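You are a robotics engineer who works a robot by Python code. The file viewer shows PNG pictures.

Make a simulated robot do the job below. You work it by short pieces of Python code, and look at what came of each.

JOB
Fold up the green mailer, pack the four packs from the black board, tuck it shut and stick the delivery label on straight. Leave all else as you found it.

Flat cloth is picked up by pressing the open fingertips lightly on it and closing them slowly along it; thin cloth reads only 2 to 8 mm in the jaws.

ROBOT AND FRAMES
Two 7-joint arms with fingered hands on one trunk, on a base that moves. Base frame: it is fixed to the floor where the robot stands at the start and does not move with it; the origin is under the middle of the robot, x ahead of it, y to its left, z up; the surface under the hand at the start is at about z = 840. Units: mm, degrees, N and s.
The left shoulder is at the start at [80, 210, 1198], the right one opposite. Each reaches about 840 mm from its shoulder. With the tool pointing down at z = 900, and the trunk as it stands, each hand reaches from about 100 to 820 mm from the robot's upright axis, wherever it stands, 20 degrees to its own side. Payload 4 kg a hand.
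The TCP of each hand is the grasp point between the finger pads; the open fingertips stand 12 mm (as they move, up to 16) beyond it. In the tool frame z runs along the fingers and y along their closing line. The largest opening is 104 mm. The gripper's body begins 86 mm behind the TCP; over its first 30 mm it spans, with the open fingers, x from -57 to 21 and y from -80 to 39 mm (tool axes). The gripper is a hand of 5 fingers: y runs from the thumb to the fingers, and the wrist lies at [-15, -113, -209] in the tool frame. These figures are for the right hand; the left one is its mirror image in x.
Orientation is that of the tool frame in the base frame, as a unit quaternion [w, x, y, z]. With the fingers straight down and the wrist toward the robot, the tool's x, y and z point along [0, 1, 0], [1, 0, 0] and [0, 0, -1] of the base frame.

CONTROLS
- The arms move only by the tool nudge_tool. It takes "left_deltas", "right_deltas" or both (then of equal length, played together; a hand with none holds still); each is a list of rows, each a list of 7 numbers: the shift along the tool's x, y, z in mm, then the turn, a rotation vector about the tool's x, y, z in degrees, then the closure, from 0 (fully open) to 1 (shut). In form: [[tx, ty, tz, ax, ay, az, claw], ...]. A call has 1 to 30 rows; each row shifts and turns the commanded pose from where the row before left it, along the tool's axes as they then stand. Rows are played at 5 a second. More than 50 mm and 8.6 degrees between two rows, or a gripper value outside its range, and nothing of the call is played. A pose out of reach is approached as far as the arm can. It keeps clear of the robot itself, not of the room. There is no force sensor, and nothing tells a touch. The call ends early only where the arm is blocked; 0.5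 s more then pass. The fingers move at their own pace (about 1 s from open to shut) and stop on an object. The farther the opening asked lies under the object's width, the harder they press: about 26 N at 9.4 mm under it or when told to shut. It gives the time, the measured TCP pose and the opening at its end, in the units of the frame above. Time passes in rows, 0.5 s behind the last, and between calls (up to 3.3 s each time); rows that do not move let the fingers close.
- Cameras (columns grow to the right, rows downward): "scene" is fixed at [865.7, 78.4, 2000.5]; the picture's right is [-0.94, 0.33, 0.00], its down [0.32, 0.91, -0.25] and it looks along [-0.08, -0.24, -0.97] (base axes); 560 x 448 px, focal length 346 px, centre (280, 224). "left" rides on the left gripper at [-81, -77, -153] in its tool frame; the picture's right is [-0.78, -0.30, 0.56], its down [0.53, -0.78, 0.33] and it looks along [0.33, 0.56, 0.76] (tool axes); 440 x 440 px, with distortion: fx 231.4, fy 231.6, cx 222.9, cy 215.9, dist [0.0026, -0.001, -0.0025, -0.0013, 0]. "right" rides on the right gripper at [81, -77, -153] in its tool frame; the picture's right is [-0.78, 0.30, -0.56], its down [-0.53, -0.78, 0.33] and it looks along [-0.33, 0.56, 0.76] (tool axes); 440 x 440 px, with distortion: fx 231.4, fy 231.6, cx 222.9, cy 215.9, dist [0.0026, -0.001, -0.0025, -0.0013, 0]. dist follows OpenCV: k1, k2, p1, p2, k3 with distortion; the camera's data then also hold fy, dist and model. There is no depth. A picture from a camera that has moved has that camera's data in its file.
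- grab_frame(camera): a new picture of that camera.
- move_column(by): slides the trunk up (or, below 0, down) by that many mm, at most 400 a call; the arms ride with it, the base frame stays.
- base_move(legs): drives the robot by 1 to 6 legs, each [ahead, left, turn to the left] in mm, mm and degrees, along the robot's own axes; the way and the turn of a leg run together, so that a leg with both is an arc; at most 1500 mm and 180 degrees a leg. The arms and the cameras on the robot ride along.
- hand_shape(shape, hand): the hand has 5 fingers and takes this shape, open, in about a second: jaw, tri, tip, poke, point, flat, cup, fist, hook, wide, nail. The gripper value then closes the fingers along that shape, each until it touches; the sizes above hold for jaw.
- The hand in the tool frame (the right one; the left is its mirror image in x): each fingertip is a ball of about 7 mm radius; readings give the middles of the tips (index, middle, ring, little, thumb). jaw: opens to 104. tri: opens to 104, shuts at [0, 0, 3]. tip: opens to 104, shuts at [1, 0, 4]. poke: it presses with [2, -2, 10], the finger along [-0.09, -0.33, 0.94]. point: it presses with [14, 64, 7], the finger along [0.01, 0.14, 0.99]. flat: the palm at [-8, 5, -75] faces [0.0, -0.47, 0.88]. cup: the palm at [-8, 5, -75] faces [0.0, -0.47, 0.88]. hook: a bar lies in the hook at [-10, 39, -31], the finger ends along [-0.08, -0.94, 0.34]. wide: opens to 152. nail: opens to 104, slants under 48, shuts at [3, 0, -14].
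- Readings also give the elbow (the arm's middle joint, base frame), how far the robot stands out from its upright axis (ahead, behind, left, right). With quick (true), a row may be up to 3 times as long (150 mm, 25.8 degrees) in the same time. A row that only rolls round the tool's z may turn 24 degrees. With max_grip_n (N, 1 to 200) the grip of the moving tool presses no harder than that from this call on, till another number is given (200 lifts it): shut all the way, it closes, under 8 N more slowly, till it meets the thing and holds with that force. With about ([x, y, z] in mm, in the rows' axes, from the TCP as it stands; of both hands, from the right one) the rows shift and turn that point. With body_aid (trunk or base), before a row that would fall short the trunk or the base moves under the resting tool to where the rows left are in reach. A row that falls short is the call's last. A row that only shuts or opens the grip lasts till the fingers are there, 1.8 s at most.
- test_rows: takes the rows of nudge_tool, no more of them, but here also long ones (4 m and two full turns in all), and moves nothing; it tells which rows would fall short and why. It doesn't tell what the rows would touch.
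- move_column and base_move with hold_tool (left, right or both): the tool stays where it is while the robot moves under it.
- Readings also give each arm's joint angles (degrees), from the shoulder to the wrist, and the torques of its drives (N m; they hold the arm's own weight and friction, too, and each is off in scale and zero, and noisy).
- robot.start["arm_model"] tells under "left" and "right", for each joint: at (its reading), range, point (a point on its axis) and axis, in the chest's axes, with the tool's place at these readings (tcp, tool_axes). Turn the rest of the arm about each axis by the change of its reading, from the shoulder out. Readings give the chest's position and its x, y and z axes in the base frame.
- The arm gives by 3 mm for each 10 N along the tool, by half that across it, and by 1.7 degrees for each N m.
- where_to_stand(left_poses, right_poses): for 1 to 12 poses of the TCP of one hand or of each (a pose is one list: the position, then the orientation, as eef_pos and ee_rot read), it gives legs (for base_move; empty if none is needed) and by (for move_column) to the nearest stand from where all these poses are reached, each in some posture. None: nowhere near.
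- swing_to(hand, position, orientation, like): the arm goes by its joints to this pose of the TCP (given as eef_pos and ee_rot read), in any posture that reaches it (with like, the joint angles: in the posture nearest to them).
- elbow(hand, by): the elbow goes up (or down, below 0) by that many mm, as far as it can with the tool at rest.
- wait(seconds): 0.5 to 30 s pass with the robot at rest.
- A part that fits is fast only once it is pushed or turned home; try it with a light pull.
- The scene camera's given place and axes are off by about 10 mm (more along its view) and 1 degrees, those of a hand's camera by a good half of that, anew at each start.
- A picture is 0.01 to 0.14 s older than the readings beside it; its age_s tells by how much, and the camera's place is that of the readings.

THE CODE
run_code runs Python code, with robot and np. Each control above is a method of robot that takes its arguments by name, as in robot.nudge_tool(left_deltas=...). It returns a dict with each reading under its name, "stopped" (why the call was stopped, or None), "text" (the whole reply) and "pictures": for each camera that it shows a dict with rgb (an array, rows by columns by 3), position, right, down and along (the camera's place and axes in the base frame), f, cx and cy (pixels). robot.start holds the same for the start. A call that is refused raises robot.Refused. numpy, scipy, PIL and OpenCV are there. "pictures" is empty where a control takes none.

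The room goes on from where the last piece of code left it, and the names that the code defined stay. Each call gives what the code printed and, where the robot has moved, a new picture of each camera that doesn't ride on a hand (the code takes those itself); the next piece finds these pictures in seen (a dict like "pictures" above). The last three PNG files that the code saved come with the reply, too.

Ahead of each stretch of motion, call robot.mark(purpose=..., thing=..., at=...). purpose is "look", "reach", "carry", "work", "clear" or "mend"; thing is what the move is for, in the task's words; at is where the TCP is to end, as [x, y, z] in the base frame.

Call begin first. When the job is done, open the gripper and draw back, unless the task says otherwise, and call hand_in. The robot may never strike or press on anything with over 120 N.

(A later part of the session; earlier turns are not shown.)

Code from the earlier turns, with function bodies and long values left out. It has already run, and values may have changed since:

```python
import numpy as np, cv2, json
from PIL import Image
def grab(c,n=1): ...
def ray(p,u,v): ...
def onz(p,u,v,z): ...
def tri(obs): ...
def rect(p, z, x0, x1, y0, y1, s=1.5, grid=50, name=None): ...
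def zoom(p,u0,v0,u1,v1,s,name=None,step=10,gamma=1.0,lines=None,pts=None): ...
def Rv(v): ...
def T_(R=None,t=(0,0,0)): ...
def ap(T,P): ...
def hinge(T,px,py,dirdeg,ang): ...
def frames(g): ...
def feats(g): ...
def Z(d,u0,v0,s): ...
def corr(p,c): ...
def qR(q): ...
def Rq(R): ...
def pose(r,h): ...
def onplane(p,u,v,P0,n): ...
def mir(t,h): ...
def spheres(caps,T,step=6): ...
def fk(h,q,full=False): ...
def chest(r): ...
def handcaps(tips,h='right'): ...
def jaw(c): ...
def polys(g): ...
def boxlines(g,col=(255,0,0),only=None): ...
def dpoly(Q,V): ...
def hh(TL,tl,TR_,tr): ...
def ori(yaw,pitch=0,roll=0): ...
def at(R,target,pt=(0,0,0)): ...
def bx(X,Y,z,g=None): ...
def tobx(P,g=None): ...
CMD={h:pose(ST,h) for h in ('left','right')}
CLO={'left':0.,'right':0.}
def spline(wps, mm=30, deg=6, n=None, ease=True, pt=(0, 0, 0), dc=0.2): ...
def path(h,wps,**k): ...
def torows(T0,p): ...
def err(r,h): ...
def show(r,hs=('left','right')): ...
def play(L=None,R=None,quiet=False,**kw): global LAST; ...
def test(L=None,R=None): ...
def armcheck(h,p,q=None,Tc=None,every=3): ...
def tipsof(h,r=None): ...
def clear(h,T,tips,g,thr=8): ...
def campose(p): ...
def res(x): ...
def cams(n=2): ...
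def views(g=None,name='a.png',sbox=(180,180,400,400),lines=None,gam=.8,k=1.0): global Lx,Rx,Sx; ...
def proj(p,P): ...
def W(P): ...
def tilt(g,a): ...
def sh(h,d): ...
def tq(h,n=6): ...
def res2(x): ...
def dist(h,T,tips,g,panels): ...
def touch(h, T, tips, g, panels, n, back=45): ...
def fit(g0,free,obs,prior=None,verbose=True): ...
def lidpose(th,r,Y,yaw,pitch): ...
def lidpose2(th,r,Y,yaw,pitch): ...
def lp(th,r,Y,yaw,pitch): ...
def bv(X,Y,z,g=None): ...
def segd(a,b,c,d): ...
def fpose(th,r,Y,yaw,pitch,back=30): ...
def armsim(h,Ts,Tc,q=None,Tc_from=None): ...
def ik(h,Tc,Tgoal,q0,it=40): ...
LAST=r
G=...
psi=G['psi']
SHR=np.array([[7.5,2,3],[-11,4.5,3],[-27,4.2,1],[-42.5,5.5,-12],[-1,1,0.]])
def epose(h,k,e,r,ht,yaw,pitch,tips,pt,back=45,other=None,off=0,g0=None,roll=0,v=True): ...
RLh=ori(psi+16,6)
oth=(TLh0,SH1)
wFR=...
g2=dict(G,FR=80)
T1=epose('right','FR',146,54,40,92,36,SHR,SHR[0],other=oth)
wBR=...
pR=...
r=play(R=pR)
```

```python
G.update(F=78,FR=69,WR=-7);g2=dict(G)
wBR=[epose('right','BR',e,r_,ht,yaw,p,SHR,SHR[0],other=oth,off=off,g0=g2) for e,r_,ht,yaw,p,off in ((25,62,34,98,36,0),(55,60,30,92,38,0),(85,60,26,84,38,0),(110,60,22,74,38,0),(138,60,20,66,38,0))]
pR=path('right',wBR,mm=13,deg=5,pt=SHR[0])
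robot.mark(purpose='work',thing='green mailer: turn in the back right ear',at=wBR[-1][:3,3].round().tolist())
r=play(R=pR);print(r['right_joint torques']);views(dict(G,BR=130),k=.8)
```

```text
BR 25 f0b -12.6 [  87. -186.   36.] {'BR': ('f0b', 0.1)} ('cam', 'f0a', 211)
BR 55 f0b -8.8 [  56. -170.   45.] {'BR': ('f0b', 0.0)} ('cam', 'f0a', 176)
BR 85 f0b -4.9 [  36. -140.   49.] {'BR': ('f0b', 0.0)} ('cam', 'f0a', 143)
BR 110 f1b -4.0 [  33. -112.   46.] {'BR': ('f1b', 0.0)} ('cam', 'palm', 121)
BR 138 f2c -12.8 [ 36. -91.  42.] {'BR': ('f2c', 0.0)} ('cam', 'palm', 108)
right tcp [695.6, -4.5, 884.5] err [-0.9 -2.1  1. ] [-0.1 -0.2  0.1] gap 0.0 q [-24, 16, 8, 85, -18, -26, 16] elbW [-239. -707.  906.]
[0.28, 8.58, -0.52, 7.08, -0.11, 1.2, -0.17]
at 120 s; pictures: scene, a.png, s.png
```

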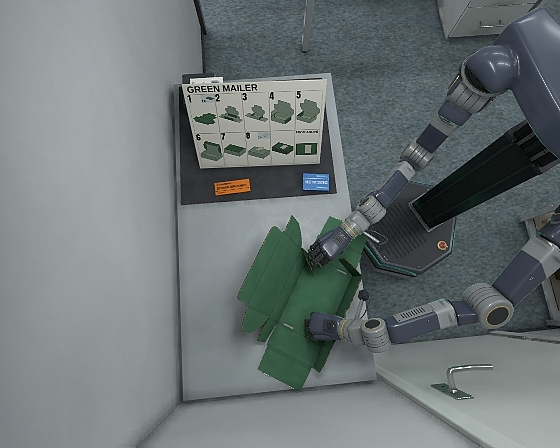

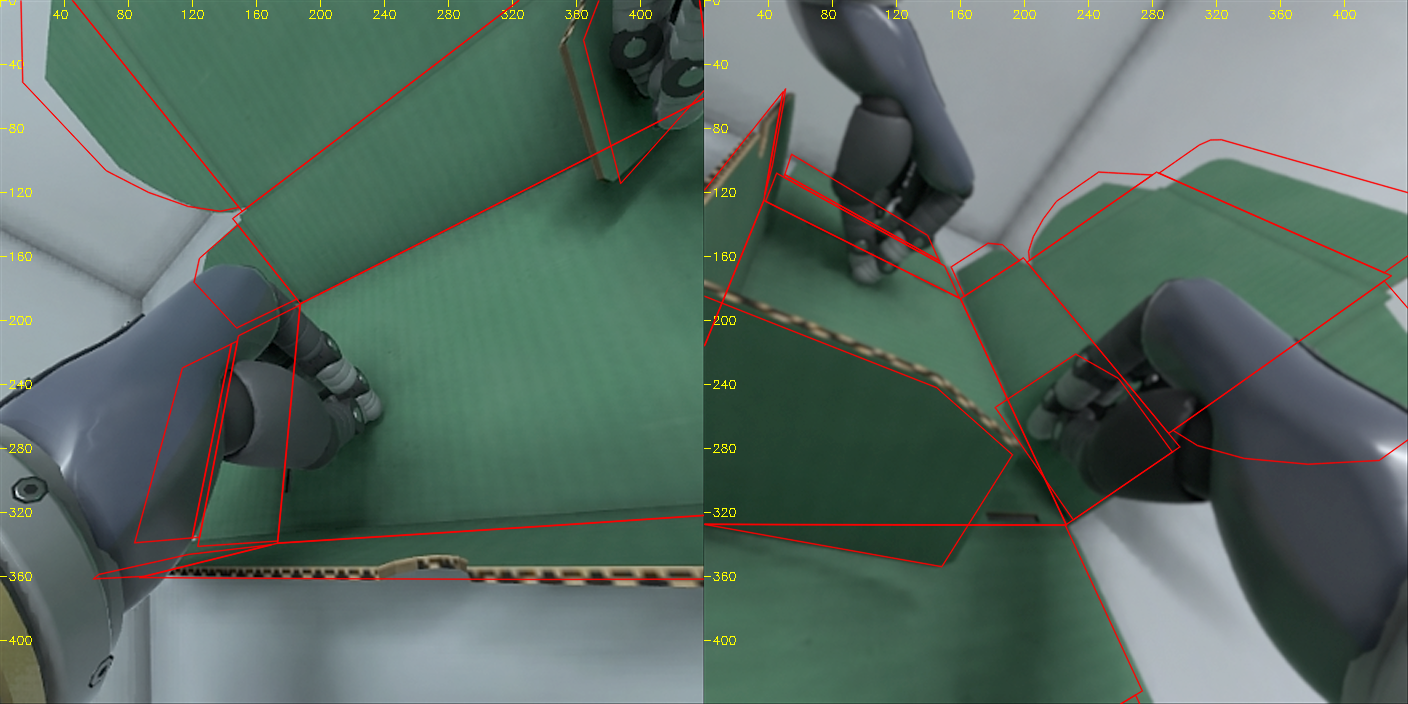

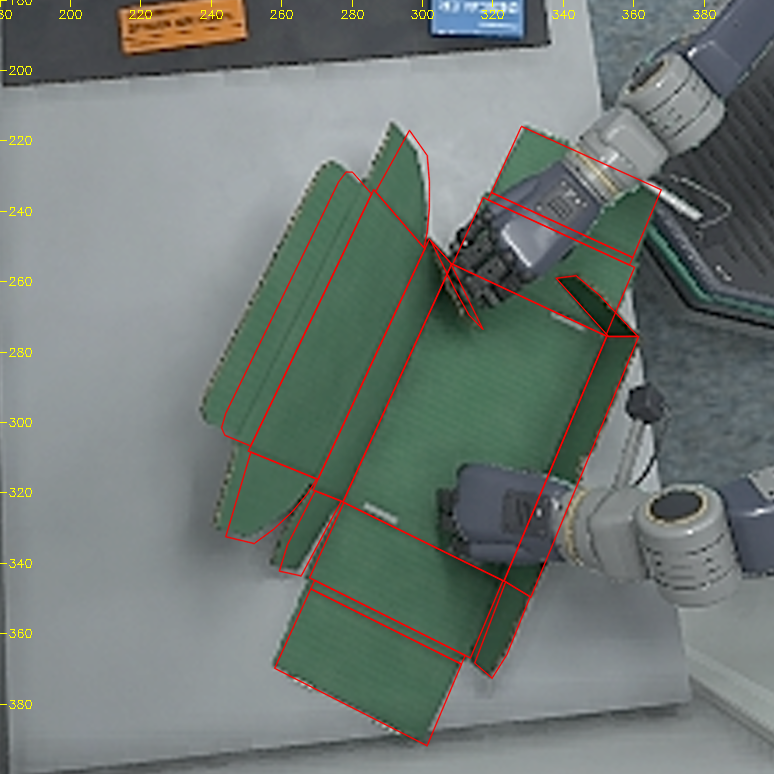

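```python
G.update(B=63,BR=70)
cR=0.4;JR=np.array([[5.9,38.5,4.3],[-11.3,38,3.8],[-28.3,39,0.4],[-43.5,43,-12],[0,-38.5,3.2]]);ixR=JR[0]
def spose(th,ph,rho,X,yaw,pitch,back=40,off=0,h='right',s='R',tips=None,other=None,v=True):
    tips=JR if tips is None else tips;pt=mir(tips[0],h)
    g=dict(G);g.update({s:th,s+'g':ph/2,s+'i':ph/2});F=frames(g)[s+'i'];n=F[:3,2]
    T=at(ori(g['psi']+yaw,pitch),ap(F,[rho,X*(1 if s=='R' else -1),-9]),pt)
    T,k,nm,sv=touch(h,T,tips,g,[s+'i'],n,back=back);T=T_(None,-n*off)@T
    if v: print(th,ph,nm,sv,tobx(ap(T,mir(tips,h)))[[0,4]].round().tolist(),clear(h,T,tips,g,8),(hh(other[0],other[1],T,tips) if h=='right' else hh(T,tips,other[0],other[1])) if other else '')
    return T
wS=[spose(*a,other=oth) for a in ((0,0,58,-61,48,48),(14,2,56,-56,52,48),(30,4,55,-40,68,44),(50,6,55,-24,84,38),(70,8,55,-18,90,33),(88,10,55,-18,90,30))]
p0=tobx(ap(wS[0],ixR));R0_=wS[0][:3,:3];print(W(ap(wS[0],JR)))
Tpre=at(R0_,bx(p0[0]-22,p0[1]-26,p0[2]-4),ixR)
pR=path('right',[at(ori(psi+72,38),bx(26,-140,50),SHR[0]),(at(ori(psi+68,40),bx(5,-205,62),SHR[0]),0.9),(at(ori(psi+56,46),bx(-70,-275,52),ixR),0.5),(at(R0_,bx(p0[0]-26,p0[1]-32,12),ixR),cR),(Tpre,cR)],mm=22)
print([clear('right',T,jaw(c),G,8) for T,c in pR[2:]]);print(armsim('right',[T for T,c in pR]+wS,chest(LAST)))
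```

```text
0 0 f0b -29.3 [[-61.0, -259.0, -36.0], [-92.0, -302.0, -93.0]] {'Ri': ('f0b', 0.2)} ('cam', 'f0a', 251)
14 2 f0b -20.8 [[-56.0, -260.0, 8.0], [-84.0, -305.0, -48.0]] {'Ri': ('f0b', 0.2)} ('cam', 'f0b', 228)
30 4 f0b -12.6 [[-40.0, -248.0, 55.0], [-56.0, -302.0, 2.0]] {'Ri': ('f0b', 0.0)} ('cam', 'f0b', 198)
50 6 f0b -6.1 [[-24.0, -215.0, 101.0], [-25.0, -277.0, 54.0]] {'Ri': ('f0b', 0.1)} ('cam', 'f0b', 158)
70 8 f0c -1.0 [[-18.0, -169.0, 129.0], [-12.0, -234.0, 88.0]] {'Ri': ('f0c', 0.0)} ('cam', 'f0c', 114)
88 10 f0c -1.0 [[-18.0, -125.0, 138.0], [-12.0, -193.0, 100.0]] {'Ri': ('f0c', 0.0)} ('cam', 'f0b', 79)
[[ -25.3 -450.8  803.6]
 [ -20.9 -467.4  803.6]
 [ -17.6 -484.2  806.6]
 [ -19.4 -500.6  817.9]
 [ -73.6 -471.9  747.1]]
[{'BR': ('f1c', -7.0)}, {'BR': ('f0c', 1.6)}, {}, {}, {}, {}, {}, {}, {}, {}, {}, {}, {}, {}, {}, {}]
({'e': 0, 'lim': 29, 'hand': 438, 'wall': 582, 'elbz': 9999, 'j': 4}, [-50, 25, 51, 106, 21, -67, -40], array([-267., -638.,  921.]))
at 120 s; pictures: none, as the robot has not moved
```

```python
r=robot.wait(seconds=2.5)
robot.mark(purpose='reach',thing='green mailer: right side flap',at=Tpre[:3,3].round().tolist())
r=play(R=pR);print(r['right_fingertips']);views(G,k=.8)
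```

```text
right tcp [449.5, -58.6, 775.4] err [ 2.4 -3.2  1.5] [ 0.  -0.3  0. ] gap 61.1 q [-9, -22, -37, 85, -113, -59, 113] elbW [-376. -833.  928.]
[[6.3, 38.4, 3.8], [-10.4, 38.5, 4.6], [-28.2, 38.8, 0.4], [-43.3, 41.1, -11.7], [-0.3, -39.1, 3.2]]
at 127 s; pictures: scene, a.png, s.png
```

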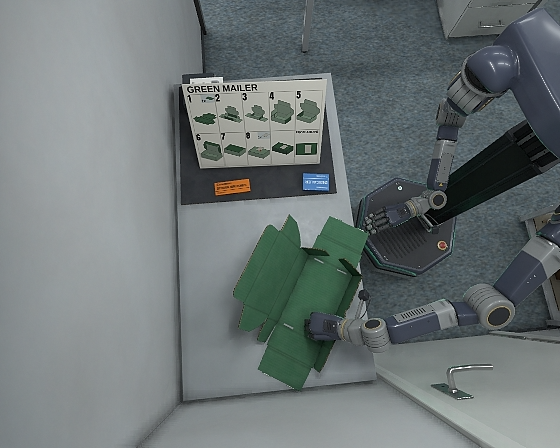

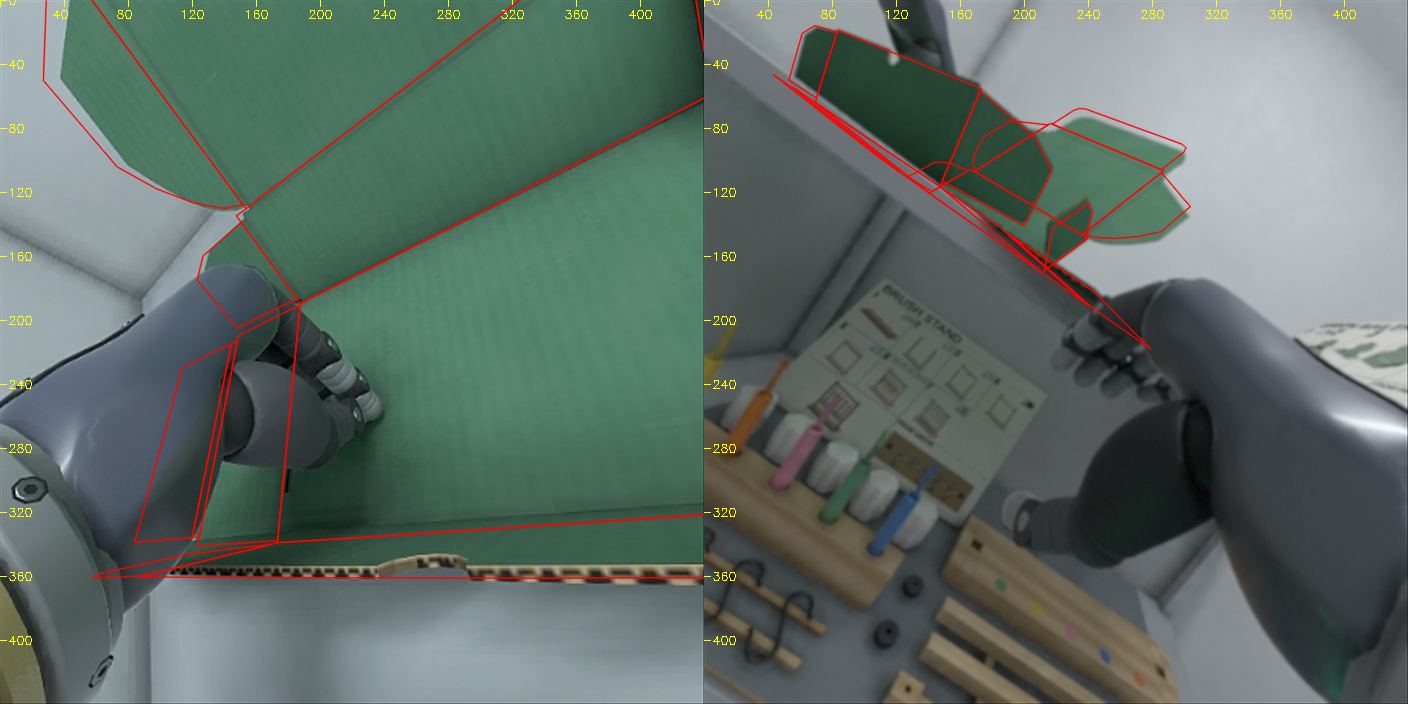

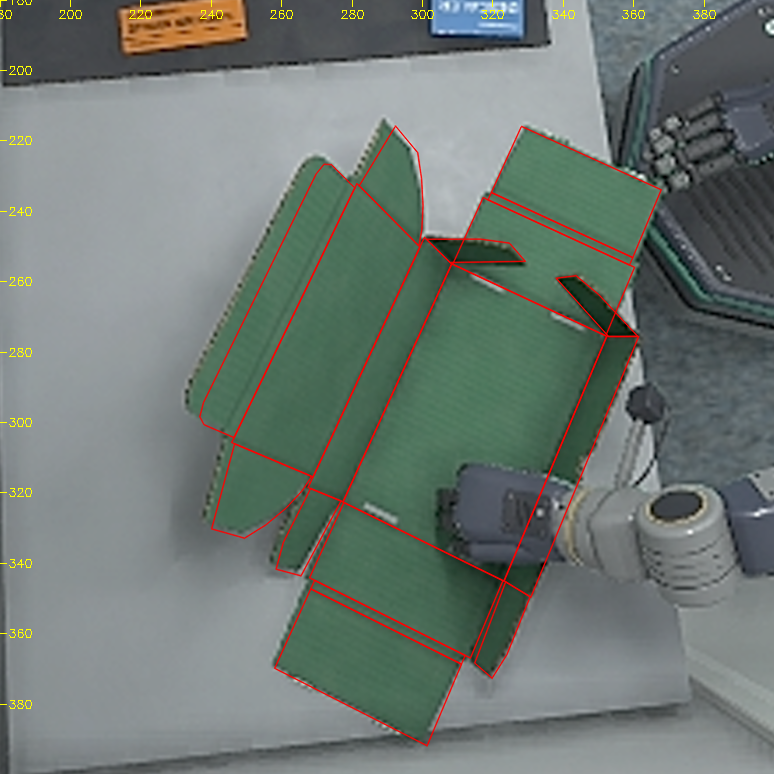

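```python
G.update(B=61,lid=1)
pR=path('right',[at(R0_,bx(p0[0]-2,p0[1]-2,p0[2]-1),ixR)]+wS[1:],mm=16,deg=5,pt=ixR);print(len(pR));print(armsim('right',[T for T,c in pR],chest(LAST)))
t=robot.test_rows(right_deltas=torows(CMD['right'],pR[:30]));print(t['text'][:150])
if t['text'].startswith('every row'):
    robot.mark(purpose='work',thing='green mailer: raise the right side wall',at=wS[-1][:3,3].round().tolist())
    r=play(R=pR);print(r['right_joint torques']);views(dict(G,R=88,Rg=5,Ri=5,FR=88,BR=88),k=.8)
```

```text
20
({'e': 0, 'lim': 29, 'hand': 479, 'wall': 602, 'elbz': 9999, 'j': 4}, [-42, 22, 40, 105, 22, -65, -35], array([-255., -657.,  914.]))
every row is in reach
right fingertips at the last pose, as now bent (base frame): [[633.0, 17.0, 979.0], [645.0, 5.0, 979.0], [657.0, -8.0, 982.0], [
right tcp [612.6, -12.6, 963.2] err [-0.8 -2.6  1.1] [-0.2 -0.6 -0.1] gap 61.9 q [25, 21, -40, 107, -152, 56, 168] elbW [-186. -762.  916.]
[-0.32, 6.59, 1.18, 5.82, 0.17, -1.2, -0.09]
at 132 s; pictures: scene, a.png, s.png
```

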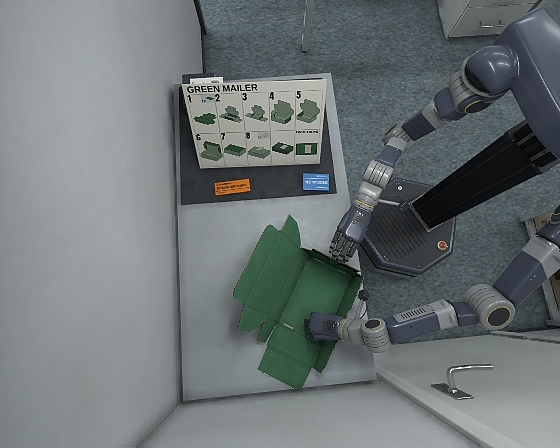

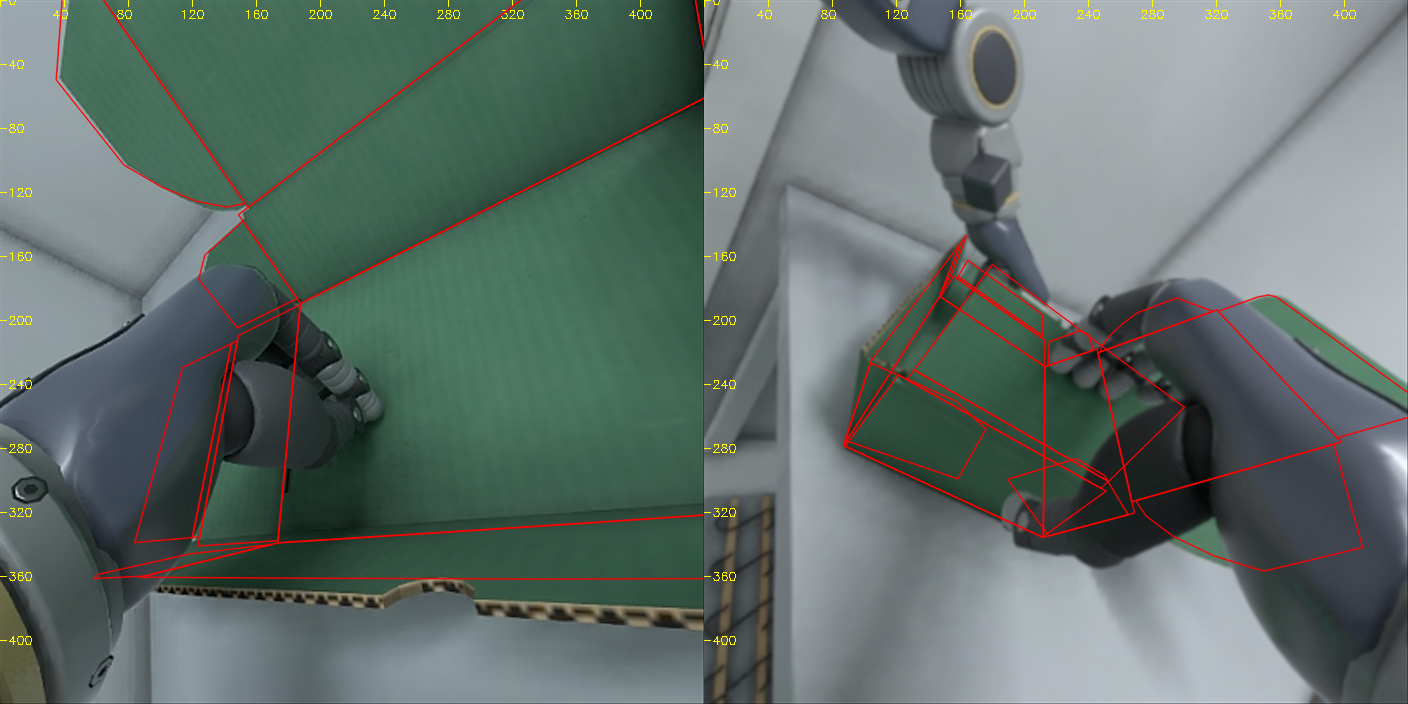

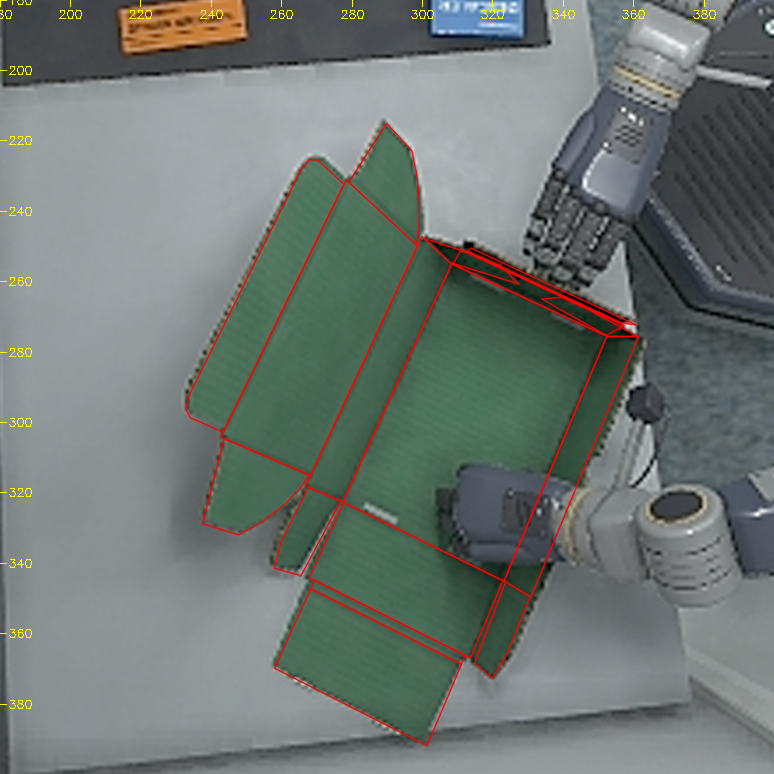

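```python
def jaw(c):
    d=59-52*c
    return np.array([[6,d,4],[-11,d,4],[-28,d+1,0.5],[-43,d+3 if c>0.2 else d-2+25*c,-12 if c>0.3 else -19+23*c],[0,-d,3.]])
def rollpose(th,ph,rho,zt,X,s='R',h='right',tho=None,v=True,other=None,g0=None):
    g=dict(g0 or G);g.update({s:th,s+'g':ph/2,s+'i':ph/2});F=frames(g);sg=1 if s=='R' else -1
    pf=ap(F[s+'i'],[rho,X*sg,-9]);pt=ap(F[s],[zt,X*sg,-9-(tho or 0)])
    d=pf-pt;L=np.linalg.norm(d);c=np.clip((59-L/2)/52,0,1);pitch=np.degrees(np.arcsin(d[2]/L))
    T=at(ori(g['psi']+90*sg,pitch),(pf+pt)/2,(0,0,3.5))
    if v: print(ph,'c',round(c,2),'pitch',round(pitch),tobx(pf).round(),tobx(pt).round(),clear(h,T,jaw(c),g,3),(hh(other[0],other[1],T,jaw(c)) if h=='right' else hh(T,jaw(c),other[0],other[1])) if other else '')
    return (T,float(c))
G.update(F=75,FR=89,BR=89)
wR1=[(spose(89,ph,57,-18,90,30,other=oth),cR) for ph in (35,60,80)]
wR2=[rollpose(89,ph,rho,zt,-12,other=oth) for ph,rho,zt in ((100,57,48),(120,57,42),(140,57,32),(160,57,24),(176,56,21))]
pA=path('right',wR1+wR2,mm=10,deg=4,dc=0.08,pt=(0,0,3));print(len(pA))
t=robot.test_rows(right_deltas=torows(CMD['right'],pA[:30]));print(t['text'][:500]);armcheck('right',pA,every=4)
```

```text
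89 35 f0c -1.0 [[-18.0, -96.0, 134.0], [-12.0, -164.0, 97.0]] {'Ri': ('f0c', 0.0)} ('cam', 'f0b', 62)
89 60 f0c -1.0 [[-18.0, -75.0, 119.0], [-12.0, -142.0, 81.0]] {'Ri': ('f0c', 0.0)} ('cam', 'f0b', 56)
89 80 f0c -1.0 [[-18.0, -63.0, 101.0], [-12.0, -130.0, 63.0]] {'R': ('tc', -1.7), 'Rg': ('tc', 4.5), 'Ri': ('f0c', 0.0), 'FR': ('tc', 2.4)} ('cam', 'f0a', 54)
100 c 0.38 pitch 22 [-12. -58.  79.] [ -12. -131.   50.] {'R': ('tc', -0.8), 'Ri': ('f0c', -1.4), 'FR': ('tc', 0.4)} ('cam', 'palm', 58)
120 c 0.45 pitch 12 [-12. -61.  58.] [ -12. -131.   44.] {'R': ('tc', -0.9), 'Ri': ('f0c', -1.4), 'FR': ('tc', -0.5)} ('cam', 'palm', 54)
140 c 0.56 pitch 6 [-12. -71.  40.] [ -12. -130.   34.] {'R': ('tc', -1.0), 'Rg': ('ta', 2.1), 'Ri': ('f0c', -1.3), 'FR': ('tc', -1.4)} ('cam', 'palm', 58)
160 c 0.7 pitch -1 [-12. -85.  25.] [ -12. -130.   26.] {'R': ('ta', -2.7), 'Rg': ('ta', -0.8), 'Ri': ('f0c', -1.2), 'FR': ('tc', -1.6)} ('cam', 'palm', 64)
176 c 0.84 pitch -7 [ -12. -100.   19.] [ -12. -130.   23.] {'R': ('ta', -4.4), 'Rg': ('ta', -1.5), 'Ri': ('f0c', -1.1), 'FR': ('tc', -1.5)} ('cam', 'palm', 67)
19
every row is in reach
right fingertips at the last pose, as now bent (base frame): [[668.0, 51.0, 858.0], [681.0, 39.0, 858.0], [693.0, 28.0, 861.0], [706.0, 19.0, 873.0], [618.0, -8.0, 868.0]]
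0 [24, 23, -41, 104, -152, 55, 170] 0.2 elbW [-177. -762.  916.] wrW [ -22. -570. 1087.]
4 [16, 26, -36, 96, -153, 51, 171] 0.1 elbW [-160. -744.  923.] wrW [  -3. -539. 1077.]
8 [12, 28, -35, 88, -154, 47, 171] 0.0 elbW [-153. -734.  927.] wrW [  11. -515. 1052.]
12 [-1, 35, -22, 80, -159, 64, 171] 0.0 elbW [-135. -688.  944.] wrW [  34. -477. 1076.]
16 [-7, 41, -17, 70, -163, 76, 171] 0.0 elbW [-123. -659.  961.] wrW [  52. -446. 1081.]
18 [-8, 44, -17, 67, -163, 79, 171] 0.3 elbW [-116. -651.  969.] wrW [  59. -436. 1086.]
at 132 s; pictures: scene
```

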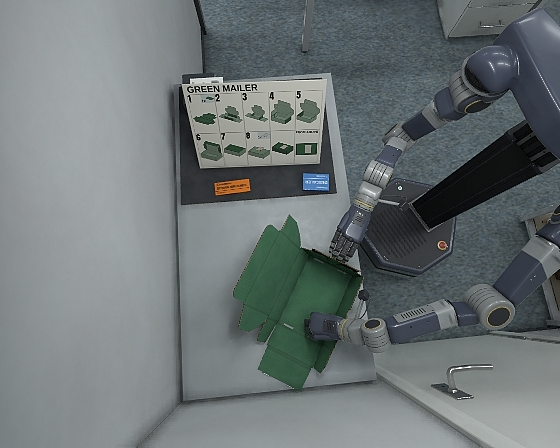

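```python
pA=path('right',wR1+wR2[:1],mm=9,deg=4,dc=0.08,pt=(0,0,3))
robot.mark(purpose='work',thing='green mailer: roll the right inner wall over the ears',at=wR2[-1][0][:3,3].round().tolist())
r=play(R=pA,max_grip_n=12);print(r['right_joint torques'],r['right_fingertips'])
g=dict(G,R=89,Rg=50,Ri=50)
Sx,Lx,Rx=cams(3)
Image.fromarray(np.hstack([zoom(Rx,40,130,280,370,3.4,None,20,gamma=.55),zoom(Sx,285,225,375,315,816/90,None,10,gamma=.55)[:816]])).save('a.png')
zoom(Rx,0,60,380,440,2,'b.png',20,gamma=.7,lines=boxlines(g))
```

```text
right tcp [660.8, 34.1, 916.0] err [ 1.6 -1.8  8.4] [ 1.1 -1.4  0. ] gap 64.0 q [10, 30, -34, 87, -155, 52, 171] elbW [-141. -723.  928.]
[-0.04, 5.3, 0.19, 1.34, -0.29, 0.95, -0.16] [[6.2, 39.1, 3.9], [-10.6, 41.5, 4.5], [-28.2, 38.8, 0.4], [-42.2, 41.8, -12.0], [-0.3, -39.1, 3.2]]
at 135 s; pictures: scene, a.png, b.png
```

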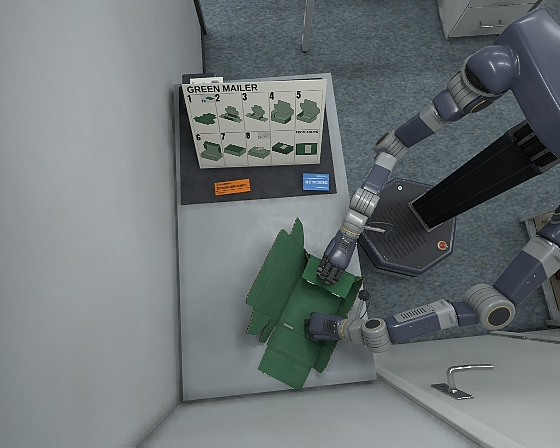

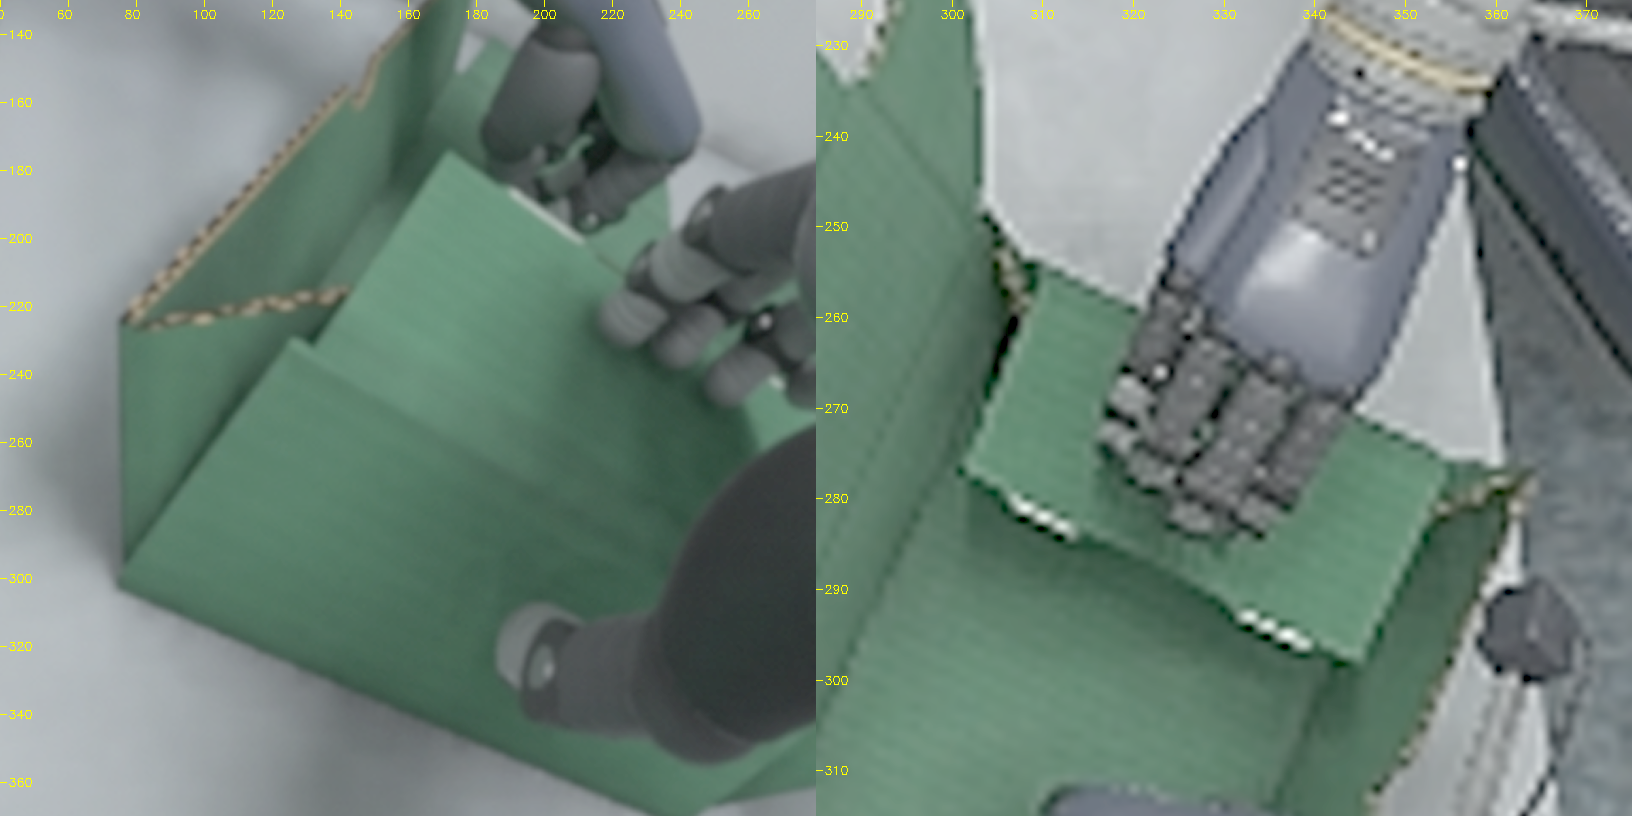

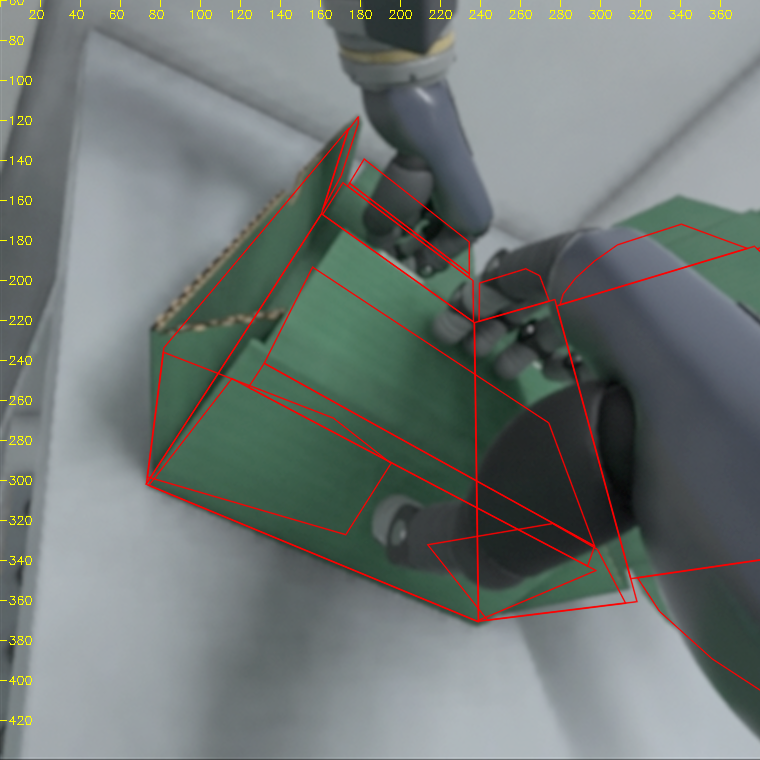

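```python
Tb=at(ori(psi+90,26),bx(-18,-90,117),ixR)
pA=path('right',[(at(ori(psi+90,23),bx(-18,-64,98),ixR),cR),(Tb,cR)],mm=9,pt=ixR)
robot.mark(purpose='mend',thing='green mailer: let the right ears spring back',at=Tb[:3,3].round().tolist())
r=play(R=pA);print(r['right_joint torques'])
def look2(g=None,rb=(40,130,280,370),sb=(285,225,375,315),cam='R'):
    global Sx,Lx,Rx
    Sx,Lx,Rx=cams(3);p=Rx if cam=='R' else Lx
    Image.fromarray(np.hstack([zoom(p,*rb,760/(rb[3]-rb[1]),None,20,gamma=.55)[:756],zoom(Sx,*sb,760/(sb[3]-sb[1]),None,10,gamma=.55)[:756]])).save('a.png')
    if g: Image.fromarray(np.hstack([zoom(p,*rb,560/(rb[3]-rb[1]),None,20,gamma=.55,lines=boxlines(g))[:556],zoom(Sx,*sb,560/(sb[3]-sb[1]),None,10,gamma=.55,lines=boxlines(g))[:556]])).save('b.png')
look2(dict(G,R=84,Rg=32,Ri=32,FR=86,BR=86,F=72,B=66))
```

```text
right tcp [636.8, 12.1, 947.0] err [-0.8 -2.2  3. ] [ 0.1 -0.1  0.1] gap 62.5 q [14, 26, -32, 98, -154, 57, 170] elbW [-162. -734.  920.]
[0.15, 9.2, 1.16, 4.94, 0.12, -0.89, -0.16]
at 137 s; pictures: scene, a.png, b.png
```

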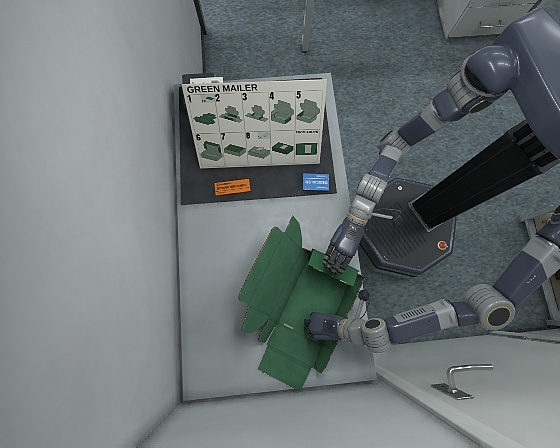

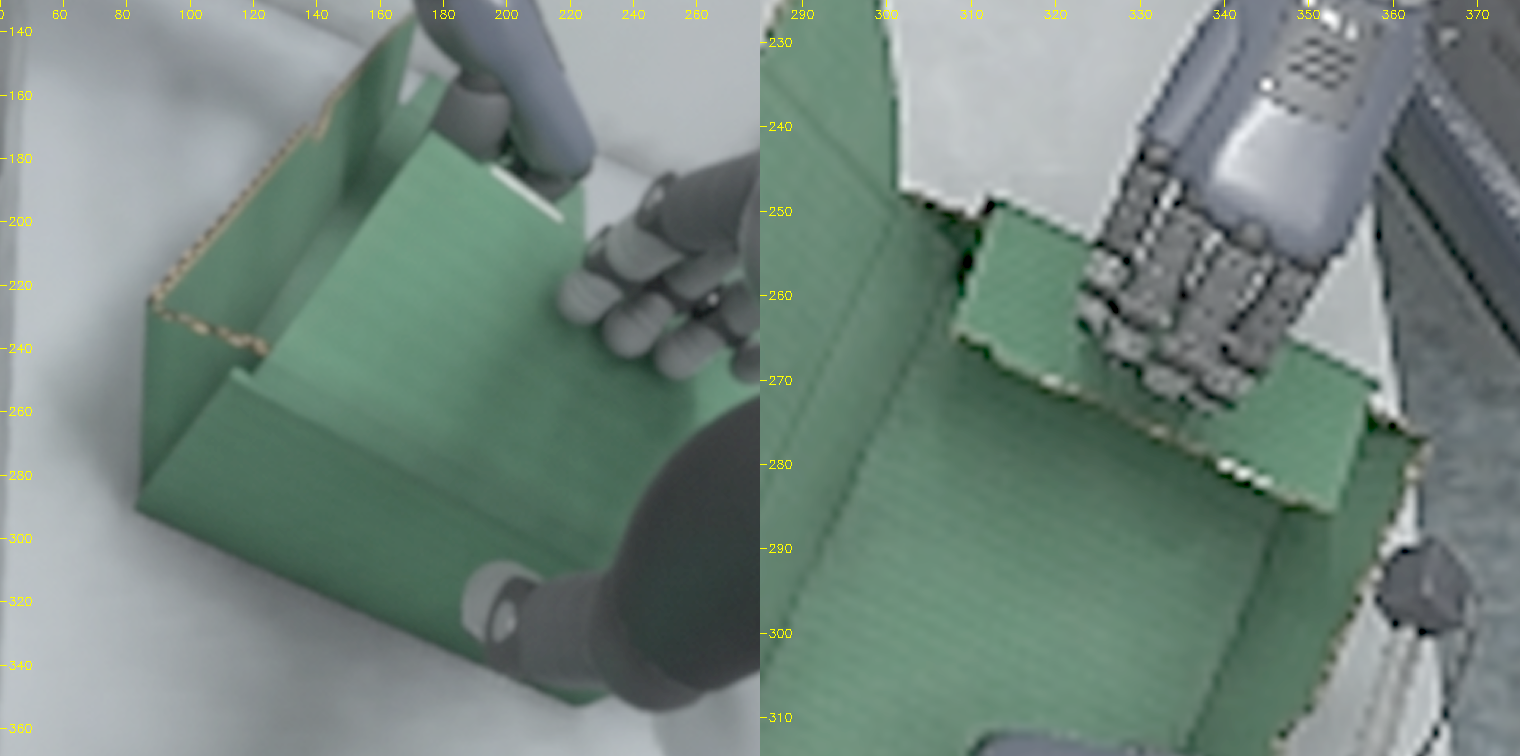

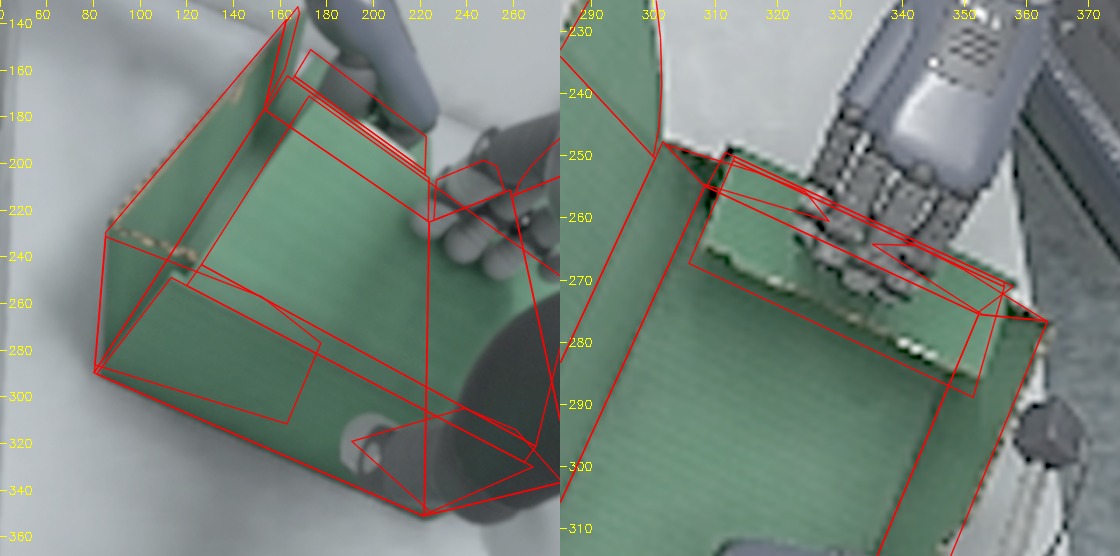

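```python
def two(pf,pt,X=-12,s='R',g=None):
    # index and thumb places in (Y,z) of the box -> pose, closure
    sg=1 if s=='R' else -1;g=g or G
    a=bx(X,pf[0],pf[1],g);b=bx(X,pt[0],pt[1],g);d=a-b;L=np.linalg.norm(d)
    return (at(ori(g['psi']+90*sg,np.degrees(np.arcsin(d[2]/L))),(a+b)/2,(0,0,3.5)),float(np.clip((59-L/2)/52,0,1)))
pA=path('right',[two((-90,100),(-156,62)),two((-86,84),(-148,48))],mm=6,dc=0.05,pt=(0,0,3))
robot.mark(purpose='work',thing='green mailer: roll the right inner wall over the ears',at=pA[-1][0][:3,3].round().tolist())
r=play(R=pA);print(r['right_joint torques'],tobx(ap(pose(r,'right'),r['right_fingertips'])).round())
look2(dict(G,R=80,Rg=50,Ri=50,FR=86,BR=86,F=80,B=76))
```

```text
right tcp [642.0, 16.6, 917.4] err [-1.1 -3.1  8.4] [ 0.9 -1.3 -0.5] gap 58.8 q [14, 20, -33, 94, -152, 44, 164] elbW [-188. -745.  909.]
[-1.07, 3.71, -0.35, -0.03, -0.37, 1.12, -0.11] [[ -16.  -88.   93.]
 [   1.  -87.   94.]
 [  18.  -90.   96.]
 [  33.  -95.  108.]
 [ -11. -151.   55.]]
at 139 s; pictures: scene, a.png, b.png
```

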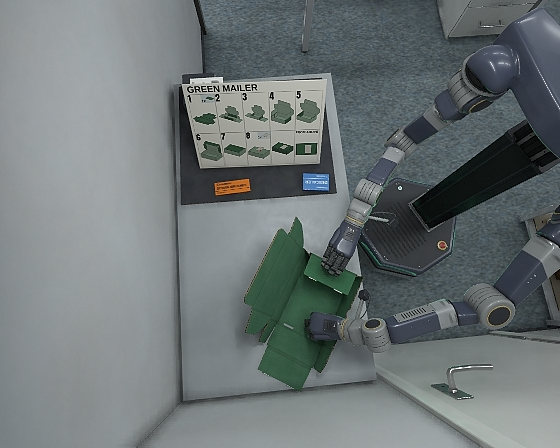

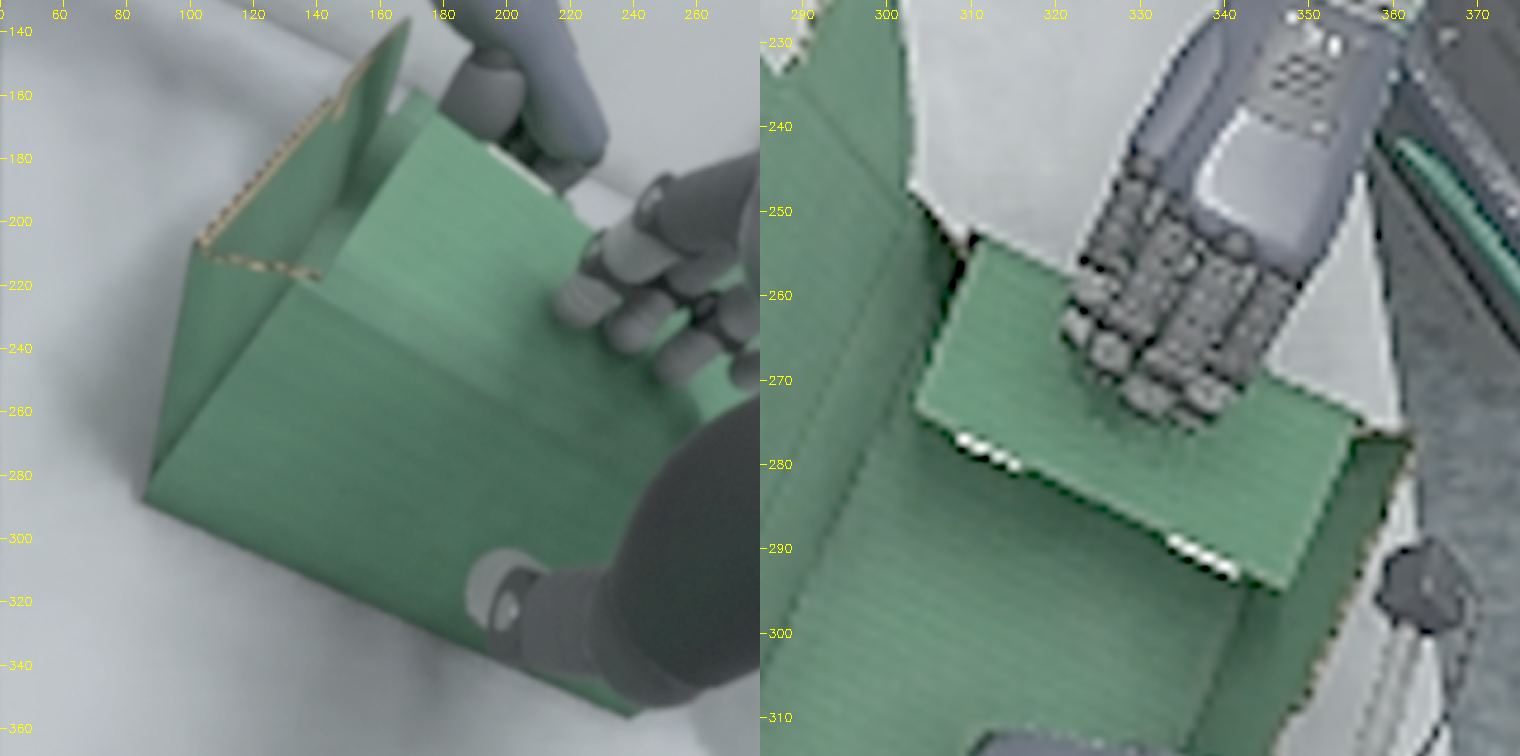

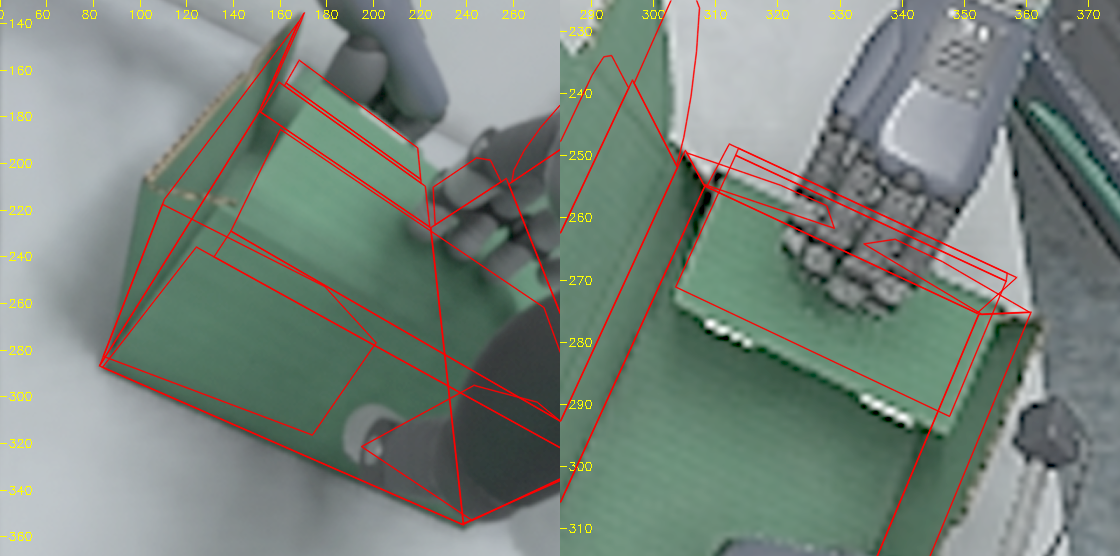

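```python
G=fit(dict(G,R=93,Rg=35,Ri=35,F=74,B=67,FR=110,BR=110),['X','Y','psi','R','Rg','Ri','F'],[(Rx,Z(dict(ftR=(197,243),cFR=(143,498),ioFR=(437,108),irFR=(318,283),cBR=(630,716)),40,130,3.167)),
 (Sx,Z(dict(ioFR=(523,591),ioBR=(155,405),irBR=(218,233),irFR=(597,428),ftR=(652,437)),285,225,8.444))],prior=dict(X=2,Y=2,psi=.5,Rg=8))
psi=G['psi'];F_=frames(G)
print('apex',tobx(ap(F_['Ri'],[0,0,0])).round(),'tip',tobx(ap(F_['Ri'],[73,0,0])).round(),dist('right',pose(LAST,'right'),tipsof('right'),G,['Ri']))
def ltwo(pf,pt,Y,yaw=12,roll=0):
    # left index at (X,z)=pf, thumb at (X,z)=pt
    L=np.hypot((pf[0]-pt[0])/np.cos(np.radians(yaw)),pf[1]-pt[1]);c=float(np.clip((59-L/2)/52,0,1));p=np.degrees(np.arcsin((pf[1]-pt[1])/L))
    return at(ori(psi+yaw,p,roll),bx(pf[0],Y,pf[1]),mir(jaw(c)[0],'left')),c
TRn=pose(LAST,'right')
for z in (106,104):
    T,c=ltwo((-52,z),(-116,60),-68,roll=12);print(c,clear('left',T,jaw(c),G,10),hh(T,jaw(c),TRn,tipsof('right')),tobx(ap(T,mir(jaw(c),'left'))).round().tolist())
print(armsim('left',[T_(RLh,bx(-30,50,100)),T],chest(LAST)))
def bpose(th,r,Y,yaw,pitch,off=0,g0=None):
    g=dict(g0 or G,B=th);F=frames(g)['B'];n=F[:3,2]
    T=at(ori(psi+yaw,pitch),ap(F,[r,Y,-9]),SHR[0]);T,k,nm,s=touch('right',T,SHR,g,['B','lid','WR'],n,back=40);T=T_(None,-n*off)@T
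    print(th,k,nm,s,tobx(ap(T,SHR[0])).round(),clear('right',T,SHR,g,12));return T
wB=[bpose(66,56,-104,116,38,10),bpose(80,56,-104,120,38),bpose(91,56,-104,122,38)]
print(armsim('right',wB,chest(LAST)))
```

```text
X=737.2(0.7) Y=94.5(0.7) psi=-45.7(0.3) R=88.8(0.9) Rg=52.9(9.8) Ri=20.3(10.4) F=74.7(0.7) rms 1.59 {'irFR': [-0.9, -1.5]}
apex [  -0. -116.   79.] tip [ -0. -47. 101.] (np.float64(-4.569987402433981), 'Ri', 'f0c')
0.36556141000056147 {'Ri': ('f1c', -0.5)} ('f0c', 'f0c', 28) [[-52.0, -68.0, 106.0], [-55.0, -52.0, 110.0], [-60.0, -36.0, 116.0], [-68.0, -26.0, 131.0], [-120.0, -67.0, 63.0]]
0.37645840612310855 {'Ri': ('f1c', -2.4)} ('f0c', 'f0c', 28) [[-52.0, -68.0, 104.0], [-55.0, -52.0, 108.0], [-60.0, -36.0, 114.0], [-68.0, -25.0, 129.0], [-120.0, -67.0, 63.0]]
({'e': 0, 'lim': 29, 'hand': 55, 'wall': 98, 'elbz': 9999, 'j': 4}, [50, 39, -72, 91, 64, -34, -40], array([-440., -194.,  961.]))
66 WR palm -27.4 [ 145. -104.   34.] {'WR': ('palm', 10.1)}
80 lid f0a -8.8 [ 107. -104.   54.] {'B': ('f0b', 2.4), 'lid': ('f0a', 0.0), 'WR': ('f0a', 0.4)}
91 lid f0b -2.8 [  91. -104.   58.] {'B': ('f0b', 0.8), 'lid': ('f0b', 0.0), 'Ri': ('f0b', 8.1), 'WR': ('f0b', 3.4)}
({'e': 0, 'lim': 26, 'hand': 496, 'wall': 684, 'elbz': 157, 'j': 7}, [20, 49, -25, 41, -87, 68, 94], array([ -66., -738.,  988.]))
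at 139 s; pictures: none, as the robot has not moved
```

```python
G.update(R=88,Rg=36,Ri=27,FR=95,BR=95)
TLi,cLi=ltwo((-52,113),(-118,66),-72,roll=18);print(cLi,clear('left',TLi,jaw(cLi),G,10))
TLi2=T_(None,bv(-4,-4,22))@TLi
TRup=sh('right',bv(4,-4,20))
pL=path('left',[T_(RLh,bx(-24,52,60)),T_(ori(psi+15,14,4),bx(-45,30,125)),(T_(ori(psi+13,28,12),tobx(TLi[:3,3])*0+TLi[:3,3]+bv(-8,40,48)),0.55),(TLi2,cLi),(TLi,cLi)],mm=20)
pR=[(CMD['right'],CLO['right'])]*3+path('right',[TRup],n=6)
print([clear('left',T,jaw(c),G,6) for T,c in pL],[hh(T,jaw(c),TRup,jaw(CLO['right']))[2] for T,c in pL]);print(armsim('left',[T for T,c in pL],chest(LAST)))
robot.mark(purpose='mend',thing='green mailer: left hand takes over the right inner wall',at=TLi[:3,3].round().tolist())
r=play(pL,pR);print(r['left_joint torques'],r['right_joint torques'],tobx(ap(pose(r,'left'),r['left_fingertips'])).round())
views(G,k=.8,sbox=(230,200,390,360))
```

```text
0.34394041036886525 {'Ri': ('f1c', -7.0)}
[{'base': ('tc', -0.1), 'table': ('tc', 1.8)}, {}, {}, {}, {}, {}, {}, {}, {}, {}, {}, {}, {}, {}, {'Ri': ('f1c', 2.5)}, {'Ri': ('f1c', -7.0)}] [68, 72, 79, 90, 102, 112, 108, 102, 92, 83, 76, 68, 48, 32, 29, 28]
({'e': 0, 'lim': 27, 'hand': 50, 'wall': 86, 'elbz': 9999, 'j': 4}, [52, 39, -75, 94, 59, -32, -40], array([-446., -191.,  962.]))
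left tcp [623.3, 113.1, 935.8] err [-2.7  1.8  0.2] [-0.3 -0.1  0.1] gap 69.4 q [55, 41, -79, 96, 58, -29, -36] elbW [-448. -178.  972.]
right tcp [642.4, 11.3, 930.7] err [-0.6 -2.8  1.7] [-0.1 -0.1  0.1] gap 57.2 q [15, 22, -32, 96, -152, 49, 164] elbW [-180. -741.  916.]
[-0.78, 7.31, 4.96, 3.66, 0.14, 0.54, -0.01] [0.17, 7.94, 1.28, 5.82, 0.21, -1.21, -0.12] [[ -56.  -73.  113.]
 [ -58.  -57.  119.]
 [ -63.  -43.  127.]
 [ -72.  -34.  141.]
 [-128.  -68.   70.]]
at 144 s; pictures: scene, a.png, s.png
```

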